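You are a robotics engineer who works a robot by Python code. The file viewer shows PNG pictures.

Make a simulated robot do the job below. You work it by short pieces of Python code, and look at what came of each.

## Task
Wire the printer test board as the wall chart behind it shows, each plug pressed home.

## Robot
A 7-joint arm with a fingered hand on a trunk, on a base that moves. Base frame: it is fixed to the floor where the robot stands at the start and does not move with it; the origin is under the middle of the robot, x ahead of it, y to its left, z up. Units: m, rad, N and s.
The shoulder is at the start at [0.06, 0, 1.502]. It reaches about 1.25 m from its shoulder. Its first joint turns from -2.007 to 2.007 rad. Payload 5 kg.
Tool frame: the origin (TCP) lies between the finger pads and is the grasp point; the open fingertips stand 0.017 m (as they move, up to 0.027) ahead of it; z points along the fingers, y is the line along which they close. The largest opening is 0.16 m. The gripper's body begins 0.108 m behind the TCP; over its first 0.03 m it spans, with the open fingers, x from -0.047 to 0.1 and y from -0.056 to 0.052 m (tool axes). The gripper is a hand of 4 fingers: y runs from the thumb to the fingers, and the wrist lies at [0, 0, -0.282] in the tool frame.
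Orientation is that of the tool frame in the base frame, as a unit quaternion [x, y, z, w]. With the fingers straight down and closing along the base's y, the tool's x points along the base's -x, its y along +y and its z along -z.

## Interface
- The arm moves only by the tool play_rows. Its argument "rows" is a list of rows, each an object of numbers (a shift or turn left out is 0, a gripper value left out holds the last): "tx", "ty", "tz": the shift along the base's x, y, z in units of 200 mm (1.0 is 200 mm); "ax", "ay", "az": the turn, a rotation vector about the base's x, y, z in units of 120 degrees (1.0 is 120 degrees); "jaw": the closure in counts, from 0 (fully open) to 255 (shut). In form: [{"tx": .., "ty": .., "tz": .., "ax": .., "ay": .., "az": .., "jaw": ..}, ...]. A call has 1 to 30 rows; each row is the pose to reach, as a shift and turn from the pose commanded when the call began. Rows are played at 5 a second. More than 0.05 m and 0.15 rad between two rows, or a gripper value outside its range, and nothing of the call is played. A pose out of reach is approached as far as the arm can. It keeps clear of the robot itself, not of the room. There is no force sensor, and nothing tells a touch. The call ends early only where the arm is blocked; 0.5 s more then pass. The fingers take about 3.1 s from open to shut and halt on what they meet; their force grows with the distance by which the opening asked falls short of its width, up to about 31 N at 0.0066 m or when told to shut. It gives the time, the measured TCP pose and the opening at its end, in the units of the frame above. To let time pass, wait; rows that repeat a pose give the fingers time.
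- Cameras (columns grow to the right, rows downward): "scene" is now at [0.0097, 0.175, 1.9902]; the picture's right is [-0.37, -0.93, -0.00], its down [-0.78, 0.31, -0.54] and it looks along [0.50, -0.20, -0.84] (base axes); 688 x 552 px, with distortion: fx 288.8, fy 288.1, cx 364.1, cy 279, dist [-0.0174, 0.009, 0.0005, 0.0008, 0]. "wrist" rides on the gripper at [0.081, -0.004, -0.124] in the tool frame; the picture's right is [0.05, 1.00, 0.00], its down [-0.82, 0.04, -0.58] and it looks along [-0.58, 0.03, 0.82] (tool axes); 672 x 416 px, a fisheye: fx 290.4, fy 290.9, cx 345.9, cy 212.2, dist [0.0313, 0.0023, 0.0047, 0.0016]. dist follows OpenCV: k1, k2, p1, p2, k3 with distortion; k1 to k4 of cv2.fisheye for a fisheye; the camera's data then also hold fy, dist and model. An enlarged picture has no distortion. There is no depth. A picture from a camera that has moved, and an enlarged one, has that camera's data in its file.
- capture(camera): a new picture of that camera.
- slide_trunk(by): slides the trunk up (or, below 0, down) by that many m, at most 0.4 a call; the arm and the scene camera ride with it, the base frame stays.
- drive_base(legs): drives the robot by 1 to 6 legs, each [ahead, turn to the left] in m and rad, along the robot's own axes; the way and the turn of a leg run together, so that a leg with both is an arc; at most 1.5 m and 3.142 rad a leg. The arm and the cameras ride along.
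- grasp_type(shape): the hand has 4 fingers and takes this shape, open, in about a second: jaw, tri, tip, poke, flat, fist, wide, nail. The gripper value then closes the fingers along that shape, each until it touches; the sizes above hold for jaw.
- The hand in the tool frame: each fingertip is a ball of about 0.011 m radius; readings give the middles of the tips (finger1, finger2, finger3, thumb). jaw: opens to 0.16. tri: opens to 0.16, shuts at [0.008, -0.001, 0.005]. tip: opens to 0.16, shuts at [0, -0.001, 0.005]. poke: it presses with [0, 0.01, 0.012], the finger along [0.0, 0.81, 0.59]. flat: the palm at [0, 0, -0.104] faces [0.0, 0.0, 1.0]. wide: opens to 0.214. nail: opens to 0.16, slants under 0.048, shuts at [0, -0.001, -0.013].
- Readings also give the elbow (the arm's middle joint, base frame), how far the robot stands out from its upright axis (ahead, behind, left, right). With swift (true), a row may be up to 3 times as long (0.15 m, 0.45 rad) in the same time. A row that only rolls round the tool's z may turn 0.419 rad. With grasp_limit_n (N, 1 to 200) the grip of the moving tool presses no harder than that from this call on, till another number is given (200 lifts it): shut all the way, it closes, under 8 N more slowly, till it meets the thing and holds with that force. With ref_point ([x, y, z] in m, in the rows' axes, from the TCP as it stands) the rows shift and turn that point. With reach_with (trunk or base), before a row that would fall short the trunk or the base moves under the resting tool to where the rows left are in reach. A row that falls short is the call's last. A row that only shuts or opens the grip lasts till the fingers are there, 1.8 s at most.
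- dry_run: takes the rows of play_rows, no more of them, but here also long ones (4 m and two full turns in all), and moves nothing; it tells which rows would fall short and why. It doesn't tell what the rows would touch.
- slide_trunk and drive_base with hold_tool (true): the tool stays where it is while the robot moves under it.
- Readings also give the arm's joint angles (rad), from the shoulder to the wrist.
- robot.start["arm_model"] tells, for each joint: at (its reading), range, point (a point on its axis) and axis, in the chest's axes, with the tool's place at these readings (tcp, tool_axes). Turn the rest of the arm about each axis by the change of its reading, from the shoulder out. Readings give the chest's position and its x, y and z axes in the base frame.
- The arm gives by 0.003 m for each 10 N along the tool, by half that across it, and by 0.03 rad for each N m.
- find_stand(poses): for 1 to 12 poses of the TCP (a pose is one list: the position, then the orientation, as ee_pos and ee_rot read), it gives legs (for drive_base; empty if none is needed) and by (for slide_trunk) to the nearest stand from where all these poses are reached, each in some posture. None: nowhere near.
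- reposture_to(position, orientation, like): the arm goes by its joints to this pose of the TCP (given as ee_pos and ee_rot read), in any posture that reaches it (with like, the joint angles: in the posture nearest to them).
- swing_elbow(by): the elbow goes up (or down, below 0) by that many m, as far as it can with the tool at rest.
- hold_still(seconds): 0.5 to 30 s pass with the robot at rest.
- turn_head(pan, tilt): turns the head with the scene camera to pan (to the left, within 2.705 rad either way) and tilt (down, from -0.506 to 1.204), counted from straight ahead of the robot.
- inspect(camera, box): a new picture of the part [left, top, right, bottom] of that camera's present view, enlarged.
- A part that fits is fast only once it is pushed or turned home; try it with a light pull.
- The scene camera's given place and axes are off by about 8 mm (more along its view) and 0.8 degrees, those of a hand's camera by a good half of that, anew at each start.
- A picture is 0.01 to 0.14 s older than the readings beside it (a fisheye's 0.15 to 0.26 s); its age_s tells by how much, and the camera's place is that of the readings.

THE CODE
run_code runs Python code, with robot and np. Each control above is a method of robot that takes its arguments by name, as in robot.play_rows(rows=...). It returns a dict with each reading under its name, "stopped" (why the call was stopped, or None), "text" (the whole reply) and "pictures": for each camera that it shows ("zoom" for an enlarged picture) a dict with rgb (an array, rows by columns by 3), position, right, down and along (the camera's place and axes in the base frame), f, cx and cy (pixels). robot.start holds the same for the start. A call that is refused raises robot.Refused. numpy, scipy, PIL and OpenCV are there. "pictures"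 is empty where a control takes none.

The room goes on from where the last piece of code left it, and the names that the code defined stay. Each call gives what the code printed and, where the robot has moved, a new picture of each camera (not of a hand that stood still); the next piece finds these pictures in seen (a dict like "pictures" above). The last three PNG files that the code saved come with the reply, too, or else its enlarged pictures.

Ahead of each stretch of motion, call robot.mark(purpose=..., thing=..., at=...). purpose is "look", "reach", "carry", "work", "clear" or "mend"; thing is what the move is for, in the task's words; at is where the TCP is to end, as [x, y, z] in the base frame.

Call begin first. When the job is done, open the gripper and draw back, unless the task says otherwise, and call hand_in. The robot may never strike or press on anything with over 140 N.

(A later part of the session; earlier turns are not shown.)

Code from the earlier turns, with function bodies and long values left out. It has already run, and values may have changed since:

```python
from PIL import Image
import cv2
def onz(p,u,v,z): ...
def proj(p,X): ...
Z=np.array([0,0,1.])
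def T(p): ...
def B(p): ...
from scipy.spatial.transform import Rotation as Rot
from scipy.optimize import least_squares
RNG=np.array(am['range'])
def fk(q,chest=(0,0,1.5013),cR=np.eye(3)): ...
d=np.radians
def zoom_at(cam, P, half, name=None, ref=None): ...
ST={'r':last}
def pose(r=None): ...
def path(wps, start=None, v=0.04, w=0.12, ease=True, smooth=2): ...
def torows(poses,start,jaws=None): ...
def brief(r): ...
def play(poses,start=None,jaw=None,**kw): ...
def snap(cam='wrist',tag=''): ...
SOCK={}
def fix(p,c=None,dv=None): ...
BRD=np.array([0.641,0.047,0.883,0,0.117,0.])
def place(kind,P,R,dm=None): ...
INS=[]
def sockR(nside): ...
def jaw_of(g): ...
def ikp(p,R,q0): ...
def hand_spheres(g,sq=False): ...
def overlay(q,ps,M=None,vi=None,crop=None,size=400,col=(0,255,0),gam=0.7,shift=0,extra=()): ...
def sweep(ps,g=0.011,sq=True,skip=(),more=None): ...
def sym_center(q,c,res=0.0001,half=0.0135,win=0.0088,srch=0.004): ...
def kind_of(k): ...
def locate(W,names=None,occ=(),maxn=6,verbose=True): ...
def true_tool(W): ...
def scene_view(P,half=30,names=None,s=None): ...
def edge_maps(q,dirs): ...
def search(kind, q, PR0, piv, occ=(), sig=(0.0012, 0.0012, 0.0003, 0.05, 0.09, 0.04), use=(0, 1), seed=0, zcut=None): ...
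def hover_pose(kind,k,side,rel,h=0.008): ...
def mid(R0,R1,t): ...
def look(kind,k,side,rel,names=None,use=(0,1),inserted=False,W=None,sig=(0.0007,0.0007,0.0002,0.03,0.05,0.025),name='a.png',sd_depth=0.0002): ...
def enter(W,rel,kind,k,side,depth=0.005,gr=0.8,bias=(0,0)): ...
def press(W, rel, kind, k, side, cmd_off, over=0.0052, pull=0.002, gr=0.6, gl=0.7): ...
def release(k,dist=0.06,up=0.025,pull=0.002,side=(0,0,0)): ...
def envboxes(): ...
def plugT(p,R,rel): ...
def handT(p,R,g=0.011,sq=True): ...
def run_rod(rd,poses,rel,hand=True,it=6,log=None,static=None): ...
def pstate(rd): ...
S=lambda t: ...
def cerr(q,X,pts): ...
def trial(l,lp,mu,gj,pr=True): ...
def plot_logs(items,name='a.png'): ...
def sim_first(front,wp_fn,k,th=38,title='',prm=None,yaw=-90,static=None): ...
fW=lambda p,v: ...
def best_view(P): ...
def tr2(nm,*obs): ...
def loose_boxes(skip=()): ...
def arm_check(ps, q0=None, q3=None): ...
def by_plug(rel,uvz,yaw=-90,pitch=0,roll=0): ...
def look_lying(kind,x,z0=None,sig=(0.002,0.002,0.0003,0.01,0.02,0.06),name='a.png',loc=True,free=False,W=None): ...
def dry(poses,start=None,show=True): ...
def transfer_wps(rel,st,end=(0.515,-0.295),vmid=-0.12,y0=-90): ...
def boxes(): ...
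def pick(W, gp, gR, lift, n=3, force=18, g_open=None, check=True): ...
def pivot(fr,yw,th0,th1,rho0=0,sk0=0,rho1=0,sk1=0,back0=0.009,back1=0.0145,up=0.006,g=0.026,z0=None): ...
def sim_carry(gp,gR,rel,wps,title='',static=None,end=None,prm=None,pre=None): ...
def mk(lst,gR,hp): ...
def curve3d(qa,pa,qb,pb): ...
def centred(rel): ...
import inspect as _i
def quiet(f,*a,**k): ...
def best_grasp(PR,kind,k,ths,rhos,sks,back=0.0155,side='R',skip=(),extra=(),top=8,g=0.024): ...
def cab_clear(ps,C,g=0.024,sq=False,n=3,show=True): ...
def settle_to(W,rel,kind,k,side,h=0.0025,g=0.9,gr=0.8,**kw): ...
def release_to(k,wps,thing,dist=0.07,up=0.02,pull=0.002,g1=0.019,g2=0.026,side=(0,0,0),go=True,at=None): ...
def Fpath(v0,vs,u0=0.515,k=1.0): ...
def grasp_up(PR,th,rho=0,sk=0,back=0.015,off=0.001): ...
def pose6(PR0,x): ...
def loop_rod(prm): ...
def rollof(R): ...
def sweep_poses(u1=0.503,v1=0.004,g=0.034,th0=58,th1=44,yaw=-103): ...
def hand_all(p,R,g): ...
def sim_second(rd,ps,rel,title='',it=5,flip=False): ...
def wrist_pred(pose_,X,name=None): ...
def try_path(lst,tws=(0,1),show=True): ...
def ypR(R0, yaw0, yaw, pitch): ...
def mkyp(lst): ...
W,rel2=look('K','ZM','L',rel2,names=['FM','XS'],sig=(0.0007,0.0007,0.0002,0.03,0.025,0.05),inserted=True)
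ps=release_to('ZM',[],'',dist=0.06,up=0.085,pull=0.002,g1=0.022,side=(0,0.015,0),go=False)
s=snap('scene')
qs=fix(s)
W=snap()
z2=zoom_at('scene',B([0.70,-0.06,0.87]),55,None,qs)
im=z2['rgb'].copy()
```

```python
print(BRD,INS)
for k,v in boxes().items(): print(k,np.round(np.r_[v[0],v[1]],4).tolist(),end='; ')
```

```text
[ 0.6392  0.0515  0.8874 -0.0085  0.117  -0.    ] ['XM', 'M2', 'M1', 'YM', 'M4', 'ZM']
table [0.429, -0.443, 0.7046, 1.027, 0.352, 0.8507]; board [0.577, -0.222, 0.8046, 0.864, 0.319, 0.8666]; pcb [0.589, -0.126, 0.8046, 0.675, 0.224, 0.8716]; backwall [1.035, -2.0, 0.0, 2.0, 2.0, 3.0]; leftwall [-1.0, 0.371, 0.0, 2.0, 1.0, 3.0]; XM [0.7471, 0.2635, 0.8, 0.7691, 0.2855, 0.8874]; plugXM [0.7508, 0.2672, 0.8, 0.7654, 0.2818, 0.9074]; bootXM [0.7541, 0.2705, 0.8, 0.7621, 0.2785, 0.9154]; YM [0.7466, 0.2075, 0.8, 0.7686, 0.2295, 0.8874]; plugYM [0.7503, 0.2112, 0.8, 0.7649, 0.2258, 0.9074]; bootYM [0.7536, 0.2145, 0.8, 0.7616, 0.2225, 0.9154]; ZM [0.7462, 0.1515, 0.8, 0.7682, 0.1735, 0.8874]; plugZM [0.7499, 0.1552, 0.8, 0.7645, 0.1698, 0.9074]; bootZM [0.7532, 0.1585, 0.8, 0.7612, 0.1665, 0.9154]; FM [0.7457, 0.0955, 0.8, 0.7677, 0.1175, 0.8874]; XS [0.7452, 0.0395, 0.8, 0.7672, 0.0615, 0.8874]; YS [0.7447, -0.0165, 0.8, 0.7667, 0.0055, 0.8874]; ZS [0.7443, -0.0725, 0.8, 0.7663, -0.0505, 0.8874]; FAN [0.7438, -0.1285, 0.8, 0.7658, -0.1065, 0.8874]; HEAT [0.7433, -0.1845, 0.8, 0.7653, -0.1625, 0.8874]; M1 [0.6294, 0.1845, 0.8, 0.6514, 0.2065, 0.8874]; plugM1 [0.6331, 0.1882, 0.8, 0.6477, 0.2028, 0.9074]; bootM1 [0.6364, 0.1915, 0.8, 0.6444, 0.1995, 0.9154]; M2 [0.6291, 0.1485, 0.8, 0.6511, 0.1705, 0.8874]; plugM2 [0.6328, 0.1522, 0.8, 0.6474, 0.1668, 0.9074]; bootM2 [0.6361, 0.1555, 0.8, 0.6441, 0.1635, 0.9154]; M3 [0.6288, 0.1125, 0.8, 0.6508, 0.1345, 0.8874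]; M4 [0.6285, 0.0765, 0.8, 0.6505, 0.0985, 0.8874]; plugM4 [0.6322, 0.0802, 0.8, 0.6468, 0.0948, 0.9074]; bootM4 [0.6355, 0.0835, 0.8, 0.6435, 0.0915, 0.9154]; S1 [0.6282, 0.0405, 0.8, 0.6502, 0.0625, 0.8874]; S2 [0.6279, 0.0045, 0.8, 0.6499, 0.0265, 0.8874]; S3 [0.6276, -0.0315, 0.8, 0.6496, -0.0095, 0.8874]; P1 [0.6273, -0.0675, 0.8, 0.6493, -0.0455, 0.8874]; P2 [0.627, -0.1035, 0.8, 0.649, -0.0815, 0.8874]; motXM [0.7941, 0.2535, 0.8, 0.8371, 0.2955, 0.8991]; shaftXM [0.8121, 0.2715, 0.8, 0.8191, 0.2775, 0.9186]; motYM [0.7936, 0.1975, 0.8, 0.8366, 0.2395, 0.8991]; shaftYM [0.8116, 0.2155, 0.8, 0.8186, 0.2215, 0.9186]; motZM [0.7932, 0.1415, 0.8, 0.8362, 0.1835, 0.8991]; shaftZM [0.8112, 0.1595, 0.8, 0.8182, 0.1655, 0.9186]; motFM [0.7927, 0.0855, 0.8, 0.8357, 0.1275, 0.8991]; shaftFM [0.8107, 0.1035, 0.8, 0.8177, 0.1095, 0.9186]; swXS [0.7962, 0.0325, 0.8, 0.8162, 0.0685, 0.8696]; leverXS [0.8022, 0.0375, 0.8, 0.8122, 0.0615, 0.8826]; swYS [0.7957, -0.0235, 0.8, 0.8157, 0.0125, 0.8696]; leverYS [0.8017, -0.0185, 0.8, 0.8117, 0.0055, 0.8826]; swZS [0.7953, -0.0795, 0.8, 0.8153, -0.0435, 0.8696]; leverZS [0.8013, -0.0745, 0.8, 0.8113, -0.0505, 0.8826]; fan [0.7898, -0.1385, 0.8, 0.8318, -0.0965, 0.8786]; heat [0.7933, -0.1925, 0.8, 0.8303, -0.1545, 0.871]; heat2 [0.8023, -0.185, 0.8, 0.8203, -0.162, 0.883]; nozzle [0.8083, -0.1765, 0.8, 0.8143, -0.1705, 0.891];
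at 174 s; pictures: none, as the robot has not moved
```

```python
SOCK0={k:np.array(v) for k,v in SOCK.items()};YB0=BRD[3];INS.clear();BOX0={k:(np.array(v[0],float),np.array(v[1],float)) for k,v in boxes().items()}
FIXED=('table','backwall','leftwall');BT=np.zeros(3);C0=np.array([0.72,0.05,0])
def b2t(X,bt=None):
    bt=BT if bt is None else bt;return (np.asarray(X,float)-C0)@Rot.from_rotvec([0,0,bt[2]]).as_matrix().T+C0+[bt[0],bt[1],0]
def t2b(X): return (np.asarray(X,float)-C0-[BT[0],BT[1],0])@Rot.from_rotvec([0,0,BT[2]]).as_matrix()+C0
def set_board(bt):
    BT[:]=bt
    for k in SOCK0: SOCK[k]=b2t(SOCK0[k])
    BRD[3]=YB0+BT[2]
def boxes_b():
    Bx={k:v for k,v in BOX0.items() if k not in FIXED}
    for k in INS:
        c=SOCK0[k];Bx['plug'+k]=(c-[.0074,.0071,.08],c+[.0074,.0071,.02]);Bx['boot'+k]=(c-[.004,.004,.08],c+[.004,.004,.028])
    return Bx
def boxes():
    Bx={k:BOX0[k] for k in FIXED}
    for k,(lo,hi) in boxes_b().items(): m=(lo+hi)/2;sh=b2t(m)-m;Bx[k]=(lo+sh,hi+sh)
    return Bx
def clear(p,R,g=0.0145,sq=False,n=6,show=True,skip=(),more=None):
    nm,c,rad=hand_spheres(g,sq);X=T(p+c@R.T);Xb=t2b(X);out=[];fx={k:BOX0[k] for k in FIXED};fx.update(more or {});grp={}
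    for i,x in enumerate(nm): grp.setdefault(x[:2] if x[0] in 'ft' else x,[]).append(i)
    for Bx,Y in((fx,X),(boxes_b(),Xb)):
        for k,(lo,hi) in Bx.items():
            if k in skip: continue
            q=np.maximum(np.array(lo)-Y,Y-np.array(hi));dd=np.linalg.norm(np.maximum(q,0),axis=1)+np.minimum(q.max(1),0)-rad
            for idx in grp.values():
                i=idx[int(np.argmin(dd[idx]))];out.append((float(round(dd[i]*1000,1)),nm[i],k))
    out.sort()
    if show: print('  ',out[:n])
    return out
def fit_board(init=None,names=None):
    s=snap('scene');q=fix(s,None,np.array([0,-0.05,-0.17,0.14,0.26,0.05])/1000);bt=np.array(BT if init is None else init,float)
    zs=[zoom_at('scene',B([0.69,v,0.88]),45,None,q) for v in(0.19,0.05,-0.09)];zs=[fix(p,None,np.array([0,-0.05,-0.17,0.14,0.26,0.05])/1000) for p in zs]
    for it in range(2):
        obs=[]
        for k in names or [k for k in SOCK0 if k not in INS]:
            for p in zs:
                c=b2t(SOCK0[k],bt);o=sym_center(p,c)
                if o is not None and o[2]>0.85 and np.linalg.norm(o[1]-c)<0.004: obs.append((k,o[1]));break
        f=lambda b:np.ravel([(b2t(SOCK0[k],b)-P)[:2] for k,P in obs])/0.0003
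        sol=least_squares(f,bt,x_scale=0.001,loss='soft_l1');bt=sol.x
    print([o[0] for o in obs],'shift mm',np.round(bt[:2]*1000,2),'turn deg %.2f'%np.degrees(bt[2]),'rms mm %.2f'%(np.sqrt((sol.fun**2).mean())*0.3));return bt
q2=fix(z2);pts={'HEAT':(470,146),'P2':(435,329),'FM':(45,293),'M3':(86,458)}
P={k:T(onz(q2,*uv,0.8874)) for k,uv in pts.items()}
bt=least_squares(lambda b:np.ravel([(b2t(SOCK0[k],b)-P[k])[:2] for k in P]),np.zeros(3),x_scale=0.001).x;print(bt)
INS[:]=['M1','M2','M4','YM'];bt=fit_board(bt);set_board(bt)
for k in('XM','M1','HEAT','P2'): print(k,SOCK[k],np.round((SOCK[k]-SOCK0[k])*1000,1))
print(b2t([[0.577,0.319,0],[0.864,0.319,0],[0.577,-0.222,0],[0.864,-0.222,0]]))
locate(W,['FM','ZM','XS','YS','ZS'])
```

```text
[-0.0128  0.0051  0.0412]
['FM', 'XS', 'YS', 'ZS', 'FAN', 'HEAT', 'M3', 'S1', 'S2', 'S3', 'P1', 'P2'] shift mm [-12.08   4.77] turn deg 2.47 rms mm 0.08
XM [0.7363 0.2807 0.8874] [-21.8   6.2   0. ]
M1 [0.6222 0.1967 0.8874] [-18.3   1.2   0. ]
HEAT [ 0.7518 -0.167   0.8874] [-2.5  6.5  0. ]
P2 [ 0.6321 -0.0911  0.8874] [-5.9  1.4  0. ]
[[ 0.5535  0.3174  0.    ]
 [ 0.8402  0.3297  0.    ]
 [ 0.5768 -0.2231  0.    ]
 [ 0.8635 -0.2108  0.    ]]
cam  FM:22/0.12 ZM:26/0.17 XS:30/0.09 YS:32/0.05 ZS:12/0.99 dv [ 1.97 -0.53  0.54 -0.78  1.08  1.97] sd [0.37 0.42 0.35]
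at 174 s; pictures: 726_zoom.png, 727_zoom.png, 728_zoom.png
```

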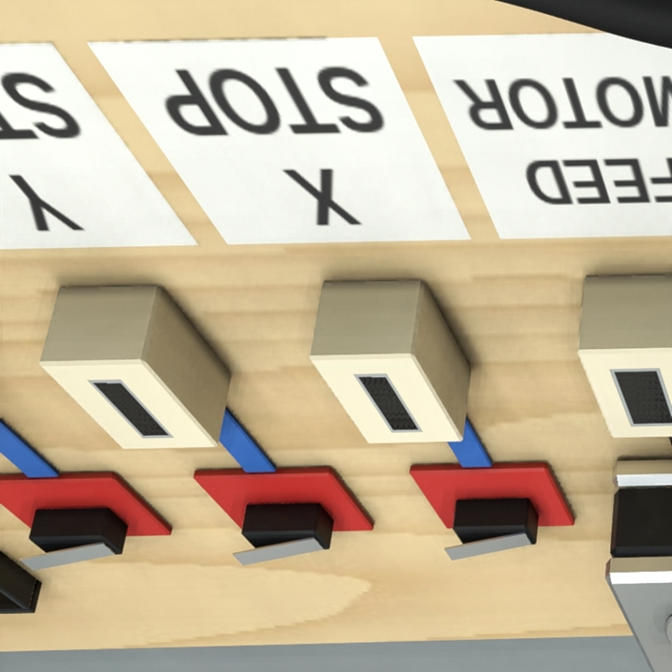

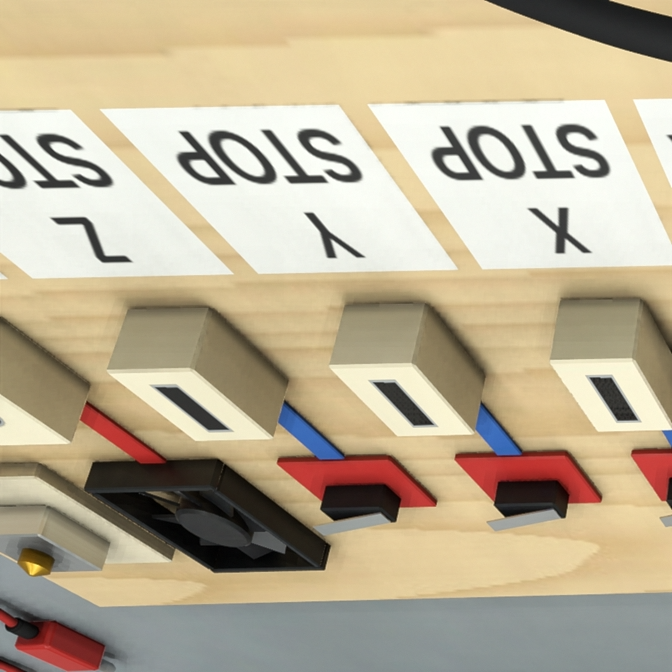

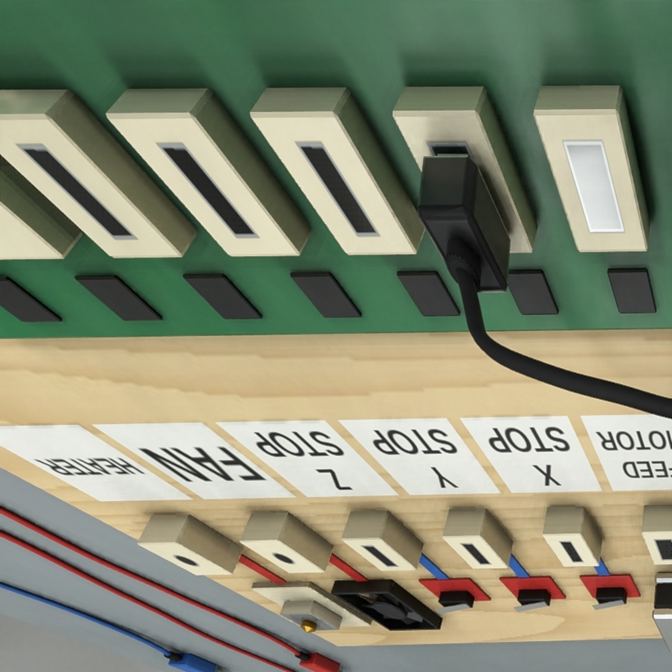

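```python
DVS=np.array([0,-0.05,-0.17,0.14,0.26,0.05])/1000
def seat_views(keys,name='a.png',s=None,size=330):
    s=s or snap('scene');q=fix(s);ims=[]
    for k in keys:
        p=fix(zoom_at('scene',B(SOCK[k])+Z*0.008,9,None,q),None,DVS);ims.append(overlay(p,place(kind_of(k),B(SOCK[k]),sockR('R'))[:1],size=size))
    Image.fromarray(np.hstack(ims)).save(name)
seat_views(['M1','M2','M4','YM'])
pw=zoom_at('wrist',B(SOCK['ZS']),56,None,W);qw=fix(pw,None,W['dv'])
Image.fromarray(np.hstack([overlay(qw,place('K',B(SOCK['M4'])+Z*h,sockR('R'))[:1],size=400) for h in(0,0.004,0.008)])).save('b.png')
pw=zoom_at('wrist',B(SOCK['YM']),30,None,W);Image.fromarray(overlay(fix(pw,None,W['dv']),place('K',B(SOCK['YM']),sockR('R'))[:1],size=500)).save('c.png')
```

```text
at 174 s; pictures: a.png, b.png, c.png
```

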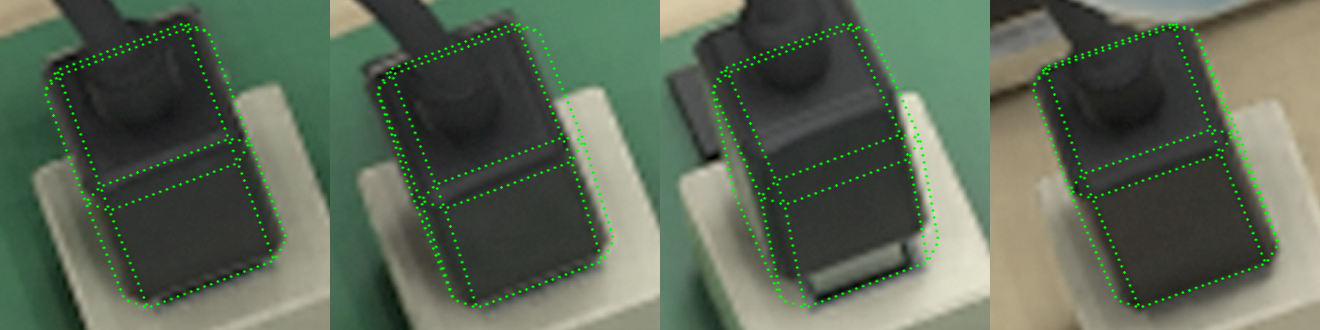

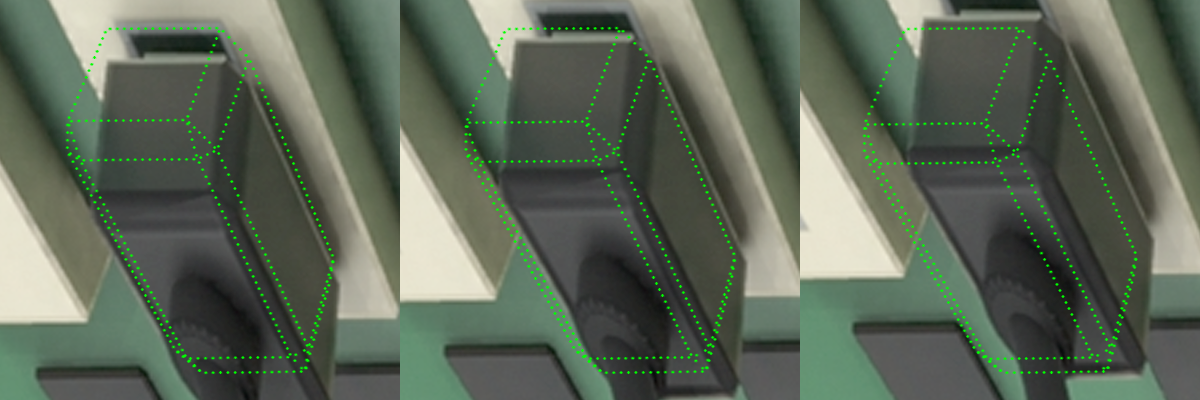

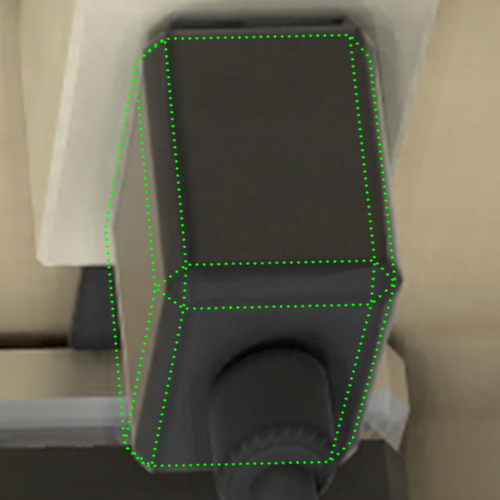

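```python
INS[:]=['M1','M2','YM']
PRm=(B(SOCK['M4']+[0.001,0.0,0.003]),sockR('R'))
gp,gR=grasp_up(PRm,d(33),back=0.013,off=0.003)
st=pose();hv=(gp-gR[:,2]*0.04,gR)
ps=path([(B([0.70,0.13,1.055]),mid(st[1],gR,0.35)),(B([0.65,0.05,1.02]),mid(st[1],gR,0.85)),(gp-gR[:,2]*0.075,gR),hv],st);ps+=[ps[-1]]
sweep(ps,0.028,False);arm_check(ps);print(len(ps))
CY=np.array([[0.622,0.197,0.915],[0.635,0.215,0.945],[0.665,0.255,0.975],[0.705,0.28,1.0],[0.735,0.26,0.985],[0.739,0.228,0.93]]);cab_clear(ps,CY,0.028)
if dry(ps,st):
    robot.mark(purpose='mend',thing='loosened M4 plug',at=list(gp))
    play(ps,st,jaw_of(0.028))
    W=snap();Wz=zoom_at('wrist',PRm[0]+Z*0.006,56,None,W);locate(W,['S1','S2','XS','FM','YS']);qw=fix(Wz,None,W['dv'])
    PRm=search('K',qw,PRm,PRm[0],(),(0.0015,0.001,0.0005,0.06,0.08,0.1),use=(0,));print(T(PRm[0])-SOCK['M4'],np.degrees(T(Rot.from_matrix(PRm[1]@sockR('R').T).as_rotvec())))
    Image.fromarray(overlay(qw,place('K',*PRm),size=480)).save('a.png');z=zoom_at('scene',B([0.69,0.2,0.89]),50,'b.png')
```

```text
min clearance [((40.0, 'f2tip', 'S1'), 16), ((40.0, 'f2tip', 'S1'), 17), ((49.5, 'thtip', 'S1'), 15)]
  wrist max z near shelf None max u 0.632 max v 0.151
18
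  cable [(np.float64(37.6), 0, 'f1tip', [0.697, 0.278, 0.997]), (np.float64(46.6), 1, 'f1tip', [0.689, 0.275, 0.993]), (np.float64(57.6), 2, 'f1tip', [0.681, 0.269, 0.988])]
t 177.8 stop None uvz [0.628  0.0596 0.9431] gap 0.0265 q [0.581, 0.726, 0.447, 2.239, -2.517, -0.457, -0.84] elbow [ 0.46 -0.18  1.6 ] chest z 1.2516
 err mm [ 1.4 -1.6  2. ] rot [-0.0036  0.0023 -0.0014]
cam  S1:30/0.08 S2:27/0.08 XS:30/0.10 FM:20/0.05 YS:23/0.07 dv [-1.5  -0.58  1.25 -1.76 -0.26  0.36] sd [0.23 0.16 0.18]
search 0.70 (next -) [   0.2    0.2   -0.7   11.5  -12.4 -109.2]
[ 0.0008 -0.0007  0.0032] [-0.9279  6.2293 -0.6589]
at 178 s; pictures: scene, wrist, a.png, b.png
```

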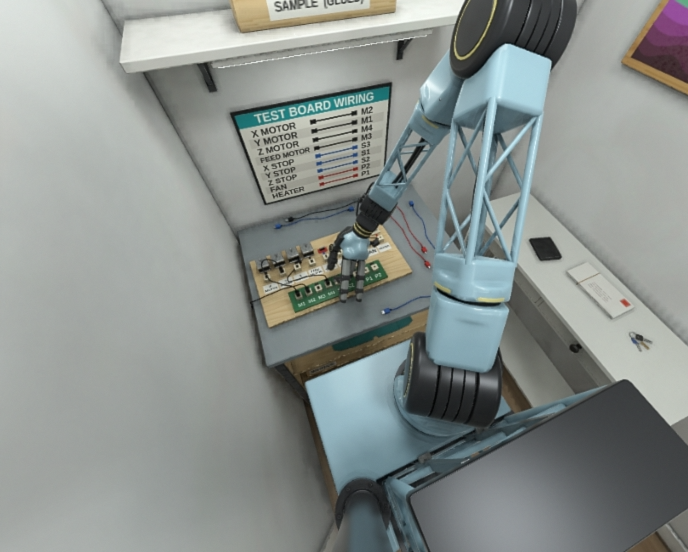

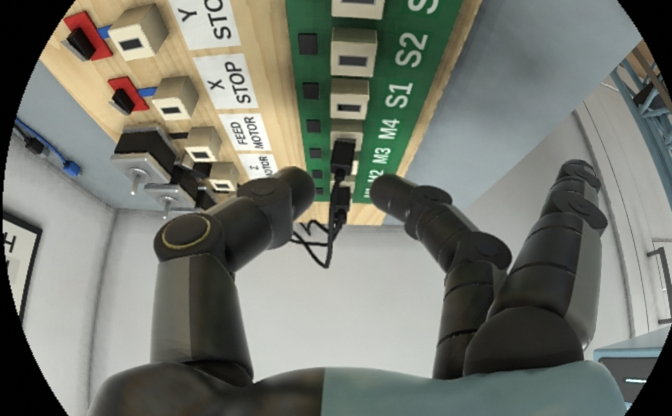

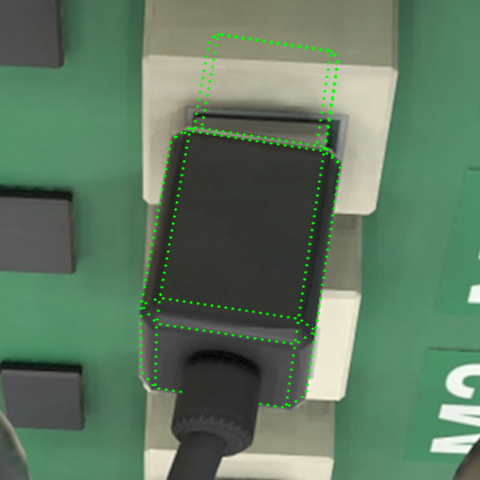

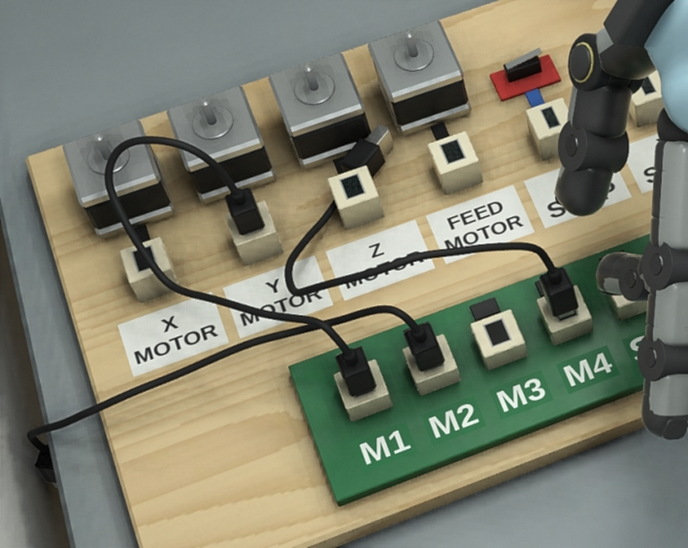

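```python
ctr=PRm[0]-PRm[1][:,0]*0.013;Rs=sockR('R');PRu=(ctr+Rs[:,0]*0.013,Rs)
gp,gR=grasp_up(PRu,d(33),back=0.014,off=0.003);rel=(gR.T@(PRu[0]-gp),gR.T@Rs);st=true_tool(W)
wps=[(gp+Z*0.028,gR),by_plug(rel,(0.645,0.07,0.99),yaw=-90,pitch=75),by_plug(rel,(0.69,0.05,1.08),pitch=50),by_plug(rel,(0.712,0.04,1.16),pitch=32)]
lift=[(gp+Z*0.004,gR),(gp+Z*0.013,gR)]+path(wps,(gp+Z*0.013,gR),v=0.03,w=0.1);lift+=[lift[-1]];arm_check(lift);print(T(lift[-1][0]-lift[-1][1][:,2]*0.282))
dn=[(st[0]+(gp-st[0])*f,gR) for f in(0.45,0.85,1.0)];ps=dn+[(gp,gR)]*2+lift;jw=[jaw_of(0.028)]*3+[255]*(2+len(lift));print(len(ps))
if dry(ps,st):
    play(ps[:5],st,jw[:5],grasp_limit_n=16)
    if ST['r']['finger_gap']>0.006:
        play(ps[5:],ps[4],255,grasp_limit_n=16)
        z=zoom_at('scene',B([0.70,0.12,0.97]),70,'b.png')
```

```text
wrist max z near shelf None max u 0.711 max v 0.172
[0.7107 0.1716 1.4301]
21
t 180.4 stop None uvz [0.6273 0.0837 0.9092] gap 0.0094 q [0.567, 0.812, 0.475, 2.236, -2.48, -0.372, -0.878] elbow [ 0.49 -0.19  1.57] chest z 1.2516
 err mm [0.3 1.2 0.5] rot [ 0.0037  0.0014 -0.0004]
t 185.0 stop None uvz [0.7115 0.0544 1.1761] gap 0.009 q [-1.203, 0.707, -1.241, 1.948, -2.859, -0.963, -0.117] elbow [0.31 0.3  1.63] chest z 1.2523
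 err mm [0.8 2.  1.6] rot [ 0.0055 -0.0023  0.0025]
at 185 s; pictures: scene, wrist, b.png
```

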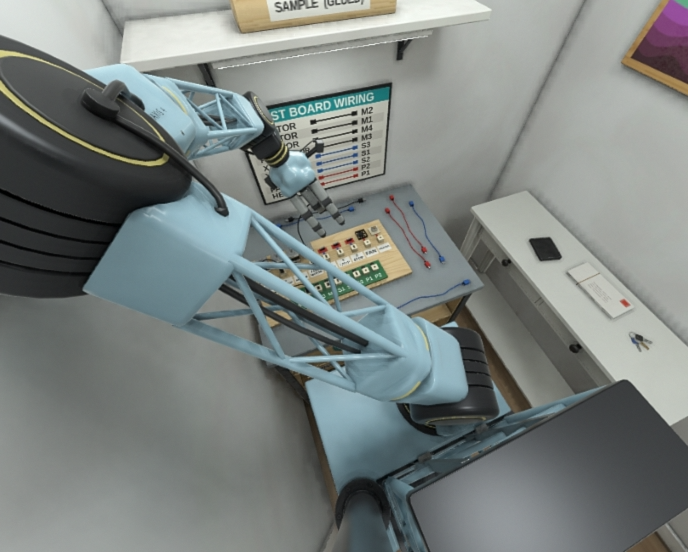

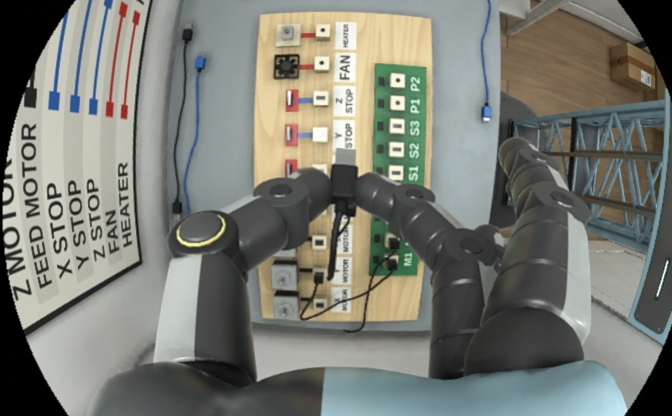

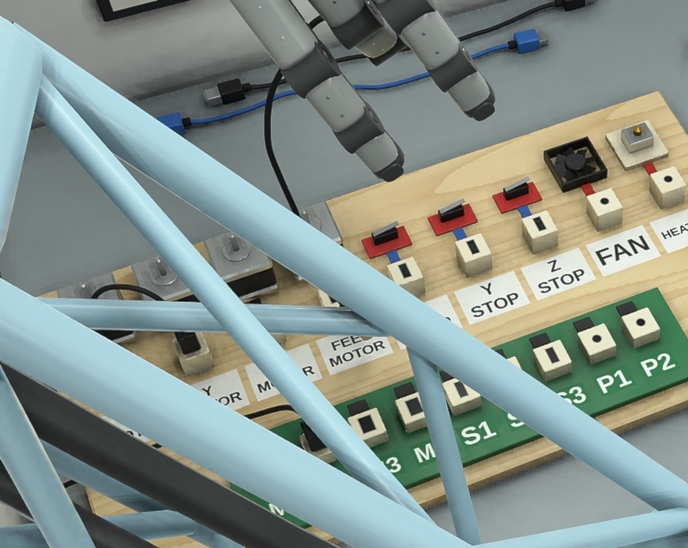

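```python
print(ST['r']['text'][:900]);print(T(ST['r']['elbow']));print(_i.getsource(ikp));AM=robot.start['arm_model'];print(AM['range'])
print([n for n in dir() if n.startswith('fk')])
z=zoom_at('scene',np.array(ST['r']['elbow']),120,'a.png')
```

```text
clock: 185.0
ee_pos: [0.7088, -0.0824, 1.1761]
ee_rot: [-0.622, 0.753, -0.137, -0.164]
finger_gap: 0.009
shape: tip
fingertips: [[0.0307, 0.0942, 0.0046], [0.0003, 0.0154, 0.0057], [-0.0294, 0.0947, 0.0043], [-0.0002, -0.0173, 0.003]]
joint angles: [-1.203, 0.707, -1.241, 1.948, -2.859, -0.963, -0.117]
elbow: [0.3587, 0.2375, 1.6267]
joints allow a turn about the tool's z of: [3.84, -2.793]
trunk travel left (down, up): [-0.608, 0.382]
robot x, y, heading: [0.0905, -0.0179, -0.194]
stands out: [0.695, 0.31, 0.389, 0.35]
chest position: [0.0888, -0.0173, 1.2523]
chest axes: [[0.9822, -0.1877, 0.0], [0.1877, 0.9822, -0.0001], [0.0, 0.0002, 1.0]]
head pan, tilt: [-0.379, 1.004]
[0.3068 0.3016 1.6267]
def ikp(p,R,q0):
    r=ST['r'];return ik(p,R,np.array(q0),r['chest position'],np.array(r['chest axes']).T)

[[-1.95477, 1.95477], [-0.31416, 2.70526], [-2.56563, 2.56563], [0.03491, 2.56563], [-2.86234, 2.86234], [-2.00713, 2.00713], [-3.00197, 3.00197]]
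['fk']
at 188 s; pictures: a.png
```

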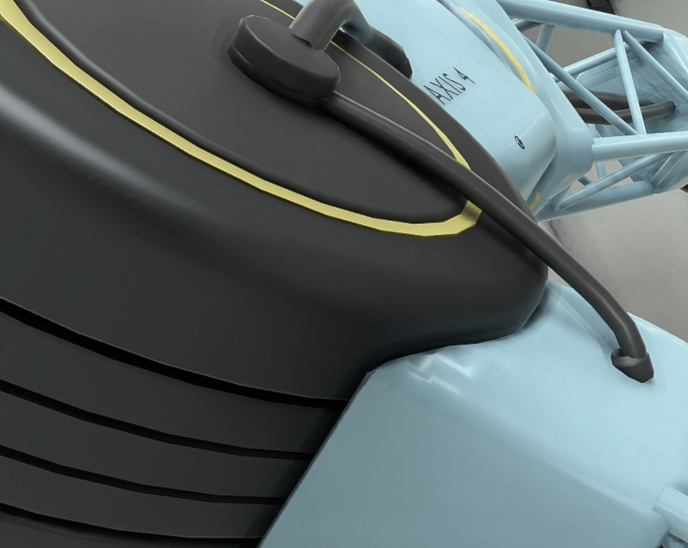

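```python
print(T([0.0905,-0.0179,0]))
st=pose();tg=by_plug(rel,(0.60,-0.08,1.17),pitch=85);print(T(tg[0]),T(tg[0]-tg[1][:,2]*0.282))
ps=path([tg],st,v=0.03,w=0.08);print(robot.dry_run(rows=torows(ps,st))['text'][:600])
```

```text
[ 0.0923 -0.0003  0.    ]
[ 0.5987 -0.0841  1.1886] [ 0.5987 -0.2165  1.4376]
every row is in reach
fingertips at the last pose, as now bent (base frame): [[0.475, -0.204, 1.171], [0.557, -0.192, 1.183], [0.484, -0.151, 1.198], [0.589, -0.199, 1.185]]
at 188 s; pictures: scene, wrist
```

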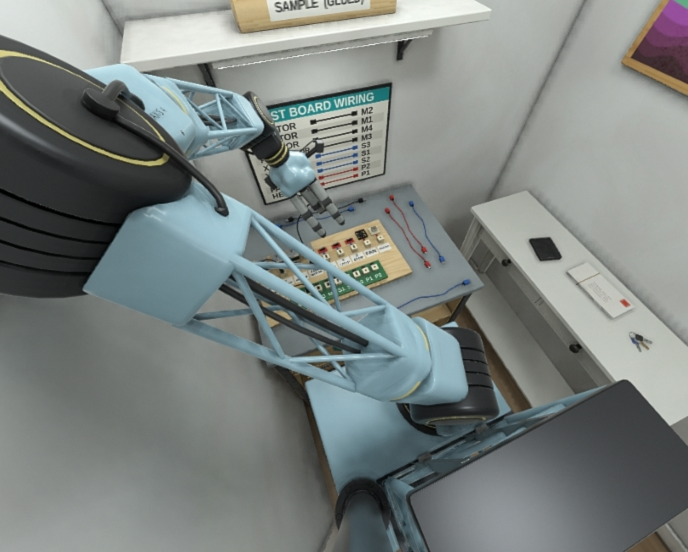

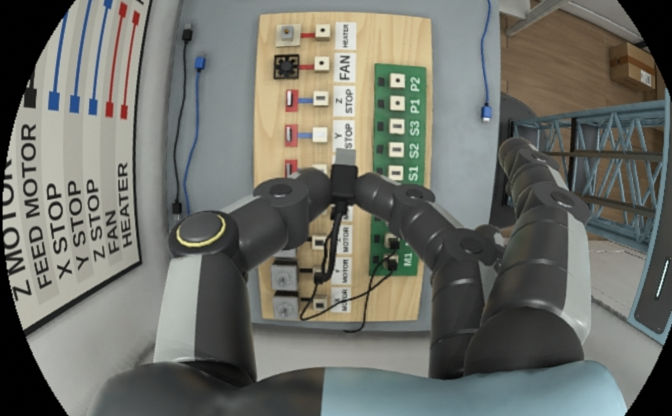

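```python
def ch(): r=ST['r'];return np.array(r['chest position']),np.array(r['chest axes']).T
def ikc(p,R,q0,pref=None,wp=0.0):
    c,cR=ch();q0=np.array(q0,float)
    def f(q):
        pp,RR,pts=fk(q,c,cR);return np.r_[(pp-p)*100,Rot.from_matrix(RR@R.T).as_rotvec()*30,0.1*(q-q0),wp*(q[2]-(pref or 0))]
    s=least_squares(f,np.clip(q0,RNG[:,0]+1e-3,RNG[:,1]-1e-3),bounds=(RNG[:,0],RNG[:,1]));pp,RR,pts=fk(s.x,c,cR);return s.x,np.linalg.norm(pp-p),T(pts[3])
qq=ST['r']['joint angles'];print(T(fk(qq,*ch())[2][3]))
tg=by_plug(rel,(0.66,-0.06,1.16),pitch=88)
ps=path([by_plug(rel,(0.70,0.0,1.16),pitch=60),tg],st,v=0.03,w=0.08)
for p,R in ps: qq,e,el=ikc(p,R,qq);print(np.round(qq,2),round(e,4),el)
def jpath(qa,qb,n=9):
    for t in np.linspace(0,1,n):
        pp,RR,pts=fk(np.array(qa)*(1-t)+np.array(qb)*t,*ch());print('  ',T(pp),T(RR[:,2]),T(pts[3]))
for q3 in(0.9,1.3):
    qb,e,el=ikc(*tg,[1.0,1.2,1.3,2.1,-1.0,1.0,-2.2],q3,1.0);print('good',np.round(qb,2),e);jpath(qq,qb)
```

```text
[0.3081 0.2988 1.6227]
[-1.18  0.68 -1.23  1.95 -2.85 -0.96 -0.14] 0.0 [0.3103 0.288  1.6302]
[-1.14  0.64 -1.21  1.96 -2.82 -0.95 -0.18] 0.0 [0.3142 0.265  1.6451]
[-1.1   0.59 -1.19  1.97 -2.78 -0.95 -0.23] 0.0 [0.3177 0.2416 1.6585]
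[-1.05  0.55 -1.16  1.99 -2.75 -0.95 -0.29] 0.0 [0.321  0.2185 1.67  ]
[-0.99  0.51 -1.14  2.   -2.71 -0.95 -0.35] 0.0 [0.3243 0.196  1.6796]
[-0.93  0.48 -1.11  2.01 -2.66 -0.96 -0.41] 0.0 [0.328  0.1749 1.6872]
[-0.86  0.45 -1.08  2.01 -2.62 -0.98 -0.48] 0.0 [0.3324 0.1554 1.6927]
[-0.79  0.43 -1.05  2.02 -2.57 -1.   -0.56] 0.0 [0.3375 0.1377 1.6964]
[-0.72  0.42 -1.02  2.03 -2.51 -1.03 -0.63] 0.0 [0.3433 0.1215 1.6987]
[-0.65  0.42 -0.99  2.03 -2.46 -1.07 -0.71] 0.0 [0.35   0.1065 1.6996]
[-0.57  0.42 -0.97  2.04 -2.41 -1.12 -0.79] 0.0 [0.3578 0.0925 1.6991]
[-0.5   0.42 -0.95  2.04 -2.37 -1.17 -0.86] 0.0 [0.367  0.0791 1.6973]
[-0.42  0.43 -0.93  2.04 -2.33 -1.23 -0.94] 0.0 [0.3776 0.0657 1.6942]
[-0.37  0.45 -0.91  2.05 -2.31 -1.28 -0.98] 0.0 [0.3857 0.0562 1.6912]
[-0.35  0.45 -0.91  2.04 -2.3  -1.3  -1.  ] 0.0 [0.3893 0.052  1.6898]
good [ 1.41  0.83  1.41  2.04 -0.33  0.99 -3.  ] 0.00011698231140525057
   [ 0.6587 -0.0651  1.1784] [ 0.      0.515  -0.8571] [0.3893 0.052  1.6898]
   [ 0.7469 -0.071   1.1182] [ 0.2472  0.4794 -0.842 ] [0.4212 0.0113 1.6738]
   [ 0.8129 -0.092   1.0716] [ 0.4451  0.382  -0.8099] [ 0.4422 -0.039   1.6578]
   [ 0.8485 -0.123   1.0349] [ 0.5522  0.2394 -0.7986] [ 0.4499 -0.0962  1.6423]
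   [ 0.8504 -0.1503  1.0078] [ 0.5471  0.1073 -0.8302] [ 0.4424 -0.1569  1.6279]
   [ 0.8237 -0.1586  0.9971] [ 0.4445  0.0548 -0.8941] [ 0.4187 -0.2174  1.615 ]
   [ 0.7789 -0.1408  1.0154] [ 0.2902  0.1233 -0.949 ] [ 0.3788 -0.274   1.6038]
   [ 0.7244 -0.1039  1.0751] [ 0.1343  0.2982 -0.945 ] [ 0.3231 -0.3227  1.5941]
   [ 0.6588 -0.0651  1.1783] [-0.0002  0.5148 -0.8572] [ 0.2534 -0.3593  1.5854]
good [ 1.41  0.83  1.41  2.04 -0.33  0.99 -3.  ] 2.7425103726723055e-05
   [ 0.6587 -0.0651  1.1784] [ 0.      0.515  -0.8571] [0.3893 0.052  1.6898]
   [ 0.7468 -0.071   1.1182] [ 0.2471  0.4794 -0.842 ] [0.4212 0.0113 1.6738]
   [ 0.8129 -0.092   1.0715] [ 0.445   0.3821 -0.8099] [ 0.4422 -0.039   1.6577]
   [ 0.8484 -0.123   1.0348] [ 0.552   0.2395 -0.7987] [ 0.4499 -0.0962  1.6422]
   [ 0.8503 -0.1502  1.0077] [ 0.5469  0.1075 -0.8302] [ 0.4424 -0.1569  1.6278]
   [ 0.8236 -0.1585  0.997 ] [ 0.4444  0.0551 -0.8942] [ 0.4188 -0.2175  1.615 ]
   [ 0.7789 -0.1407  1.0154] [ 0.2902  0.1236 -0.9489] [ 0.3787 -0.2742  1.6037]
   [ 0.7243 -0.1039  1.0751] [ 0.1344  0.2985 -0.9449] [ 0.3231 -0.3228  1.594 ]
   [ 0.6587 -0.0651  1.1784] [-0.      0.5149 -0.8572] [ 0.2532 -0.3595  1.5853]
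at 188 s; pictures: none, as the robot has not moved
```

```python
def jexc(qa,qb):
    P=np.array([fk(np.array(qa)*(1-t)+np.array(qb)*t,*ch())[0] for t in np.linspace(0,1,21)]);E=np.array([T(fk(np.array(qa)*(1-t)+np.array(qb)*t,*ch())[2][3]) for t in np.linspace(0,1,21)])
    a,b=P[0],P[-1];t=np.clip((P-a)@(b-a)/((b-a)@(b-a)+1e-9),0,1);dv=np.linalg.norm(P-a-t[:,None]*(b-a),axis=1).max()
    return round(dv,3),round(min(a[2],b[2])-P[:,2].min(),3),round(E[:,1].max(),3),round(T(P)[:,0].max(),3)
q_now=ST['r']['joint angles']
for pos,pt in[((0.57,-0.10,1.18),35),((0.70,-0.10,1.17),35),((0.74,-0.15,1.15),20),((0.66,-0.2,1.15),10)]:
    tg=by_plug(rel,pos,pitch=pt)
    for q3 in(-0.3,0.2,0.7,1.1):
        qb,e,el=ikc(*tg,[0.0,0.6,0.2,2.2,-0.3,0.9,-1.7],q3,1.0);print(pos,pt,np.round(qb,2),round(e,4),jexc(q_now,qb))
```

```text
(0.57, -0.1, 1.18) 35 [-0.32  0.04 -0.29  2.32 -0.5   0.87 -2.77] 0.0 (np.float64(0.153), np.float64(0.035), np.float64(0.299), np.float64(0.857))
(0.57, -0.1, 1.18) 35 [ 0.16  0.04  0.2   2.32 -0.52  0.88 -2.75] 0.0 (np.float64(0.148), np.float64(0.059), np.float64(0.299), np.float64(0.853))
(0.57, -0.1, 1.18) 35 [ 0.64  0.05  0.69  2.32 -0.54  0.89 -2.72] 0.0 (np.float64(0.147), np.float64(0.085), np.float64(0.299), np.float64(0.848))
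(0.57, -0.1, 1.18) 35 [ 1.01  0.07  1.08  2.32 -0.58  0.91 -2.68] 0.0 (np.float64(0.153), np.float64(0.106), np.float64(0.299), np.float64(0.845))
(0.7, -0.1, 1.17) 35 [-0.28  0.28 -0.29  2.03 -0.4   0.88 -2.88] 0.0 (np.float64(0.219), np.float64(0.033), np.float64(0.299), np.float64(0.925))
(0.7, -0.1, 1.17) 35 [ 0.15  0.28  0.2   2.03 -0.55  0.94 -2.74] 0.0 (np.float64(0.213), np.float64(0.059), np.float64(0.299), np.float64(0.921))
(0.7, -0.1, 1.17) 35 [ 0.56  0.34  0.69  2.03 -0.71  1.03 -2.59] 0.0 (np.float64(0.216), np.float64(0.096), np.float64(0.299), np.float64(0.915))
(0.7, -0.1, 1.17) 35 [ 0.85  0.48  1.09  2.03 -0.89  1.17 -2.44] 0.0 (np.float64(0.232), np.float64(0.145), np.float64(0.299), np.float64(0.905))
(0.74, -0.15, 1.15) 20 [-0.29  0.43 -0.29  1.97 -0.69  0.91 -2.64] 0.0 (np.float64(0.219), np.float64(0.026), np.float64(0.299), np.float64(0.939))
(0.74, -0.15, 1.15) 20 [ 0.11  0.42  0.2   1.97 -0.88  1.03 -2.49] 0.0 (np.float64(0.22), np.float64(0.057), np.float64(0.299), np.float64(0.936))
(0.74, -0.15, 1.15) 20 [ 0.5   0.51  0.69  1.97 -1.06  1.2  -2.36] 0.0 (np.float64(0.234), np.float64(0.104), np.float64(0.299), np.float64(0.93))
(0.74, -0.15, 1.15) 20 [ 0.76  0.69  1.08  1.97 -1.23  1.43 -2.25] 0.0 (np.float64(0.267), np.float64(0.168), np.float64(0.299), np.float64(0.918))
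(0.66, -0.2, 1.15) 10 [-0.3   0.36 -0.29  2.19 -0.98  0.91 -2.37] 0.0 (np.float64(0.181), np.float64(0.037), np.float64(0.299), np.float64(0.88))
(0.66, -0.2, 1.15) 10 [ 0.13  0.36  0.2   2.19 -1.1   1.05 -2.28] 0.0 (np.float64(0.189), np.float64(0.07), np.float64(0.299), np.float64(0.877))
(0.66, -0.2, 1.15) 10 [ 0.55  0.43  0.69  2.19 -1.22  1.23 -2.19] 0.0 (np.float64(0.209), np.float64(0.117), np.float64(0.299), np.float64(0.872))
(0.66, -0.2, 1.15) 10 [ 0.84  0.61  1.08  2.19 -1.34  1.46 -2.12] 0.0 (np.float64(0.245), np.float64(0.177), np.float64(0.299), np.float64(0.861))
at 188 s; pictures: none, as the robot has not moved
```

```python
for pos,pt in[((0.60,-0.10,1.22),20),((0.60,-0.12,1.22),5),((0.62,-0.10,1.24),10),((0.58,-0.10,1.24),10),((0.58,-0.12,1.2),10)]:
    tg=by_plug(rel,pos,pitch=pt)
    for q3 in(0.2,0.5,0.8):
        qb,e,el=ikc(*tg,[0.0,0.6,0.2,2.2,-0.3,0.9,-1.7],q3,1.0);print(pos,pt,np.round(qb,2),round(e,4),[float(v) for v in jexc(q_now,qb)],el)
```

```text
(0.6, -0.1, 1.22) 20 [ 0.01  0.1   0.2   2.23 -0.75  1.09 -2.49] 0.0 [0.164, 0.056, 0.299, 0.875] [0.2444 0.0088 1.7444]
(0.6, -0.1, 1.22) 20 [ 0.29  0.12  0.49  2.23 -0.78  1.12 -2.46] 0.0 [0.165, 0.073, 0.299, 0.873] [ 0.2475 -0.0061  1.7439]
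(0.6, -0.1, 1.22) 20 [ 0.56  0.14  0.79  2.23 -0.81  1.15 -2.43] 0.0 [0.169, 0.091, 0.299, 0.871] [ 0.2519 -0.0261  1.7423]
(0.6, -0.12, 1.22) 5 [-0.07  0.2   0.2   2.26 -0.97  1.24 -2.25] 0.0 [0.164, 0.067, 0.299, 0.869] [0.292  0.0201 1.7326]
(0.6, -0.12, 1.22) 5 [ 0.19  0.22  0.49  2.26 -1.01  1.3  -2.21] 0.0 [0.169, 0.086, 0.299, 0.867] [ 0.2999 -0.0073  1.7305]
(0.6, -0.12, 1.22) 5 [ 0.45  0.27  0.79  2.26 -1.05  1.37 -2.17] 0.0 [0.18, 0.111, 0.299, 0.864] [ 0.3112 -0.0427  1.7249]
(0.62, -0.1, 1.24) 10 [-0.07  0.18  0.2   2.19 -0.88  1.24 -2.37] 0.0 [0.179, 0.056, 0.299, 0.89] [0.2783 0.0185 1.7365]
(0.62, -0.1, 1.24) 10 [ 0.2   0.19  0.5   2.19 -0.92  1.28 -2.33] 0.0 [0.181, 0.075, 0.299, 0.888] [ 0.2851 -0.0051  1.7349]
(0.62, -0.1, 1.24) 10 [ 0.46  0.23  0.79  2.19 -0.96  1.34 -2.28] 0.0 [0.187, 0.096, 0.299, 0.886] [ 0.2948 -0.0358  1.7308]
(0.58, -0.1, 1.24) 10 [-0.08  0.11  0.2   2.27 -0.86  1.23 -2.35] 0.0 [0.161, 0.057, 0.299, 0.868] [0.2453 0.0176 1.744 ]
(0.58, -0.1, 1.24) 10 [ 0.19  0.12  0.5   2.27 -0.89  1.25 -2.32] 0.0 [0.163, 0.074, 0.299, 0.866] [0.2499 0.0024 1.7434]
(0.58, -0.1, 1.24) 10 [ 0.47  0.15  0.79  2.27 -0.91  1.29 -2.29] 0.0 [0.169, 0.093, 0.299, 0.864] [ 0.2565 -0.0178  1.7417]
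(0.58, -0.12, 1.2) 10 [-0.05  0.17  0.2   2.32 -0.93  1.15 -2.27] 0.0 [0.15, 0.07, 0.299, 0.852] [0.2738 0.0152 1.7377]
(0.58, -0.12, 1.2) 10 [ 0.23  0.18  0.49  2.32 -0.96  1.19 -2.24] 0.0 [0.157, 0.089, 0.299, 0.85] [ 0.2798 -0.0078  1.7363]
(0.58, -0.12, 1.2) 10 [ 0.49  0.22  0.79  2.32 -1.    1.25 -2.2 ] 0.0 [0.169, 0.112, 0.299, 0.846] [ 0.2883 -0.0379  1.7325]
at 188 s; pictures: none, as the robot has not moved
```

```python
tg=by_plug(rel,(0.595,-0.10,1.19),pitch=38)
qb,e,el=ikc(*tg,[0.0,0.6,0.2,2.2,-0.3,0.9,-1.7],0.0,1.0);print(np.round(qb,2),e,[float(v) for v in jexc(q_now,qb)],el)
robot.mark(purpose='mend',thing='Z MOTOR lead, to the front strip',at=list(tg[0]))
try:
    r=robot.reposture_to(position=[float(v) for v in tg[0]],orientation=[float(v) for v in Rot.from_matrix(tg[1]).as_quat()],like=[float(v) for v in qb]);ST['r']=r;brief(r);print(r['text'][:300]);ST['cmd']=tg
except robot.Refused as ex: print('refused',ex)
```

```text
[ 0.    0.06  0.    2.25 -0.43  0.89 -2.85] 3.2254509530757092e-06 [0.173, 0.045, 0.299, 0.873] [0.2224 0.0009 1.7482]
refused it found no way there; nothing moved
at 188 s; pictures: scene, wrist
```

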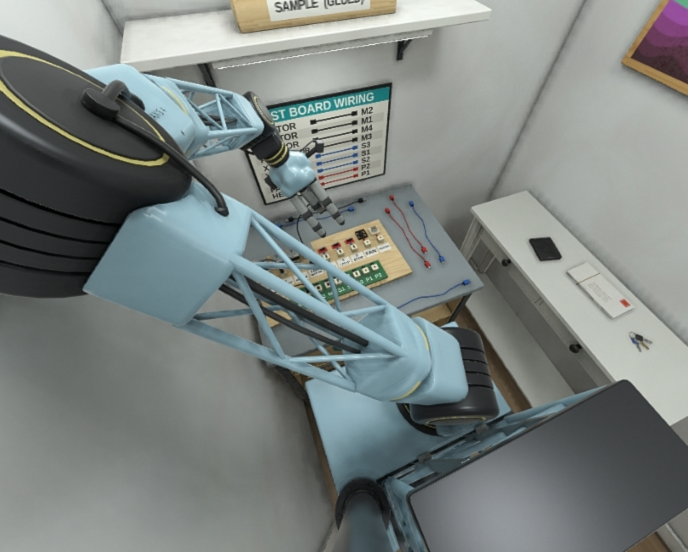

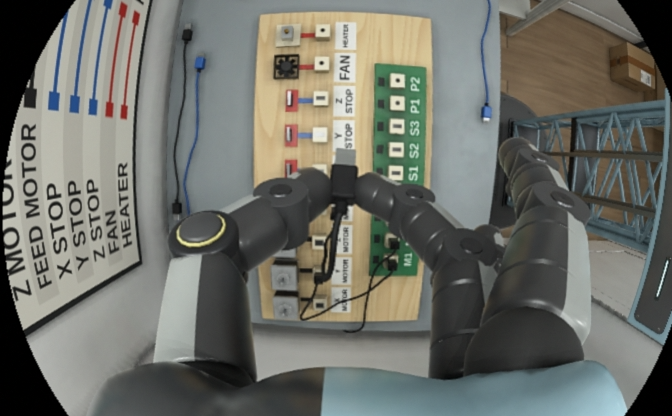

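```python
st=pose();R0=st[1]
def tilt(R,a,b=0): return Rot.from_rotvec(B([d(b),-d(a),0])).as_matrix()@R
for pos,a,b in[((0.80,-0.08,1.21),40,10),((0.80,-0.10,1.22),48,15),((0.82,-0.10,1.22),48,5)]:
    A=(B(pos),tilt(R0,a,b));ps=path([A],st,v=0.03,w=0.09);qq=q_now;ev=[]
    for p,R in ps: qq,e,el=ikc(p,R,qq);ev.append(el[1])
    print(pos,a,b,'tool z',T(A[1][:,2]),np.round(qq,2),'elbow v',np.round(ev,2),dry(ps,st))
    for tp,pt,q3 in[((0.62,-0.10,1.19),35,0.4),((0.66,-0.10,1.19),30,0.7),((0.66,-0.12,1.19),15,0.7)]:
        tg=by_plug(rel,tp,pitch=pt);qb,e,el=ikc(*tg,[0.0,0.6,0.2,2.2,-0.3,0.9,-1.7],q3,1.0);print('    ',tp,np.round(qb,2),[float(v) for v in jexc(qq,qb)])
```

```text
(0.8, -0.08, 1.21) 40 10 tool z [ 0.6078 -0.2664 -0.7481] [-0.89  0.34 -1.04  2.22 -2.69 -0.07 -0.3 ] elbow v [0.29 0.28 0.27 0.25 0.24 0.22 0.19 0.16 0.14 0.12] True
     (0.62, -0.1, 1.19) [ 0.34  0.12  0.4   2.2  -0.54  0.93 -2.73] [0.075, 0.0, 0.123, 0.832]
     (0.66, -0.1, 1.19) [ 0.54  0.25  0.69  2.11 -0.74  1.05 -2.55] [0.058, 0.003, 0.123, 0.85]
     (0.66, -0.12, 1.19) [ 0.44  0.33  0.69  2.14 -1.    1.23 -2.29] [0.056, 0.005, 0.123, 0.856]
(0.8, -0.1, 1.22) 48 15 tool z [ 0.7122 -0.196  -0.674 ] [-0.37  0.19 -0.52  2.29 -2.86  0.14 -0.2 ] elbow v [0.29 0.28 0.27 0.25 0.23 0.21 0.18 0.15 0.11 0.07 0.04 0.03] True
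     (0.62, -0.1, 1.19) [ 0.34  0.12  0.4   2.2  -0.54  0.93 -2.73] [0.087, 0.0, 0.029, 0.82]
     (0.66, -0.1, 1.19) [ 0.54  0.25  0.69  2.11 -0.74  1.05 -2.55] [0.067, 0.0, 0.029, 0.839]
     (0.66, -0.12, 1.19) [ 0.44  0.33  0.69  2.14 -1.    1.23 -2.29] [0.06, 0.0, 0.029, 0.847]
(0.82, -0.1, 1.22) 48 5 tool z [ 0.6908 -0.346  -0.6349] [-0.89  0.39 -1.04  2.24 -2.76  0.12 -0.17] elbow v [0.3  0.29 0.28 0.27 0.26 0.25 0.23 0.22 0.19 0.17 0.15 0.14] True
     (0.62, -0.1, 1.19) [ 0.34  0.12  0.4   2.2  -0.54  0.93 -2.73] [0.076, 0.0, 0.14, 0.834]
     (0.66, -0.1, 1.19) [ 0.54  0.25  0.69  2.11 -0.74  1.05 -2.55] [0.058, 0.004, 0.14, 0.849]
     (0.66, -0.12, 1.19) [ 0.44  0.33  0.69  2.14 -1.    1.23 -2.29] [0.041, 0.004, 0.14, 0.857]
at 188 s; pictures: scene, wrist
```

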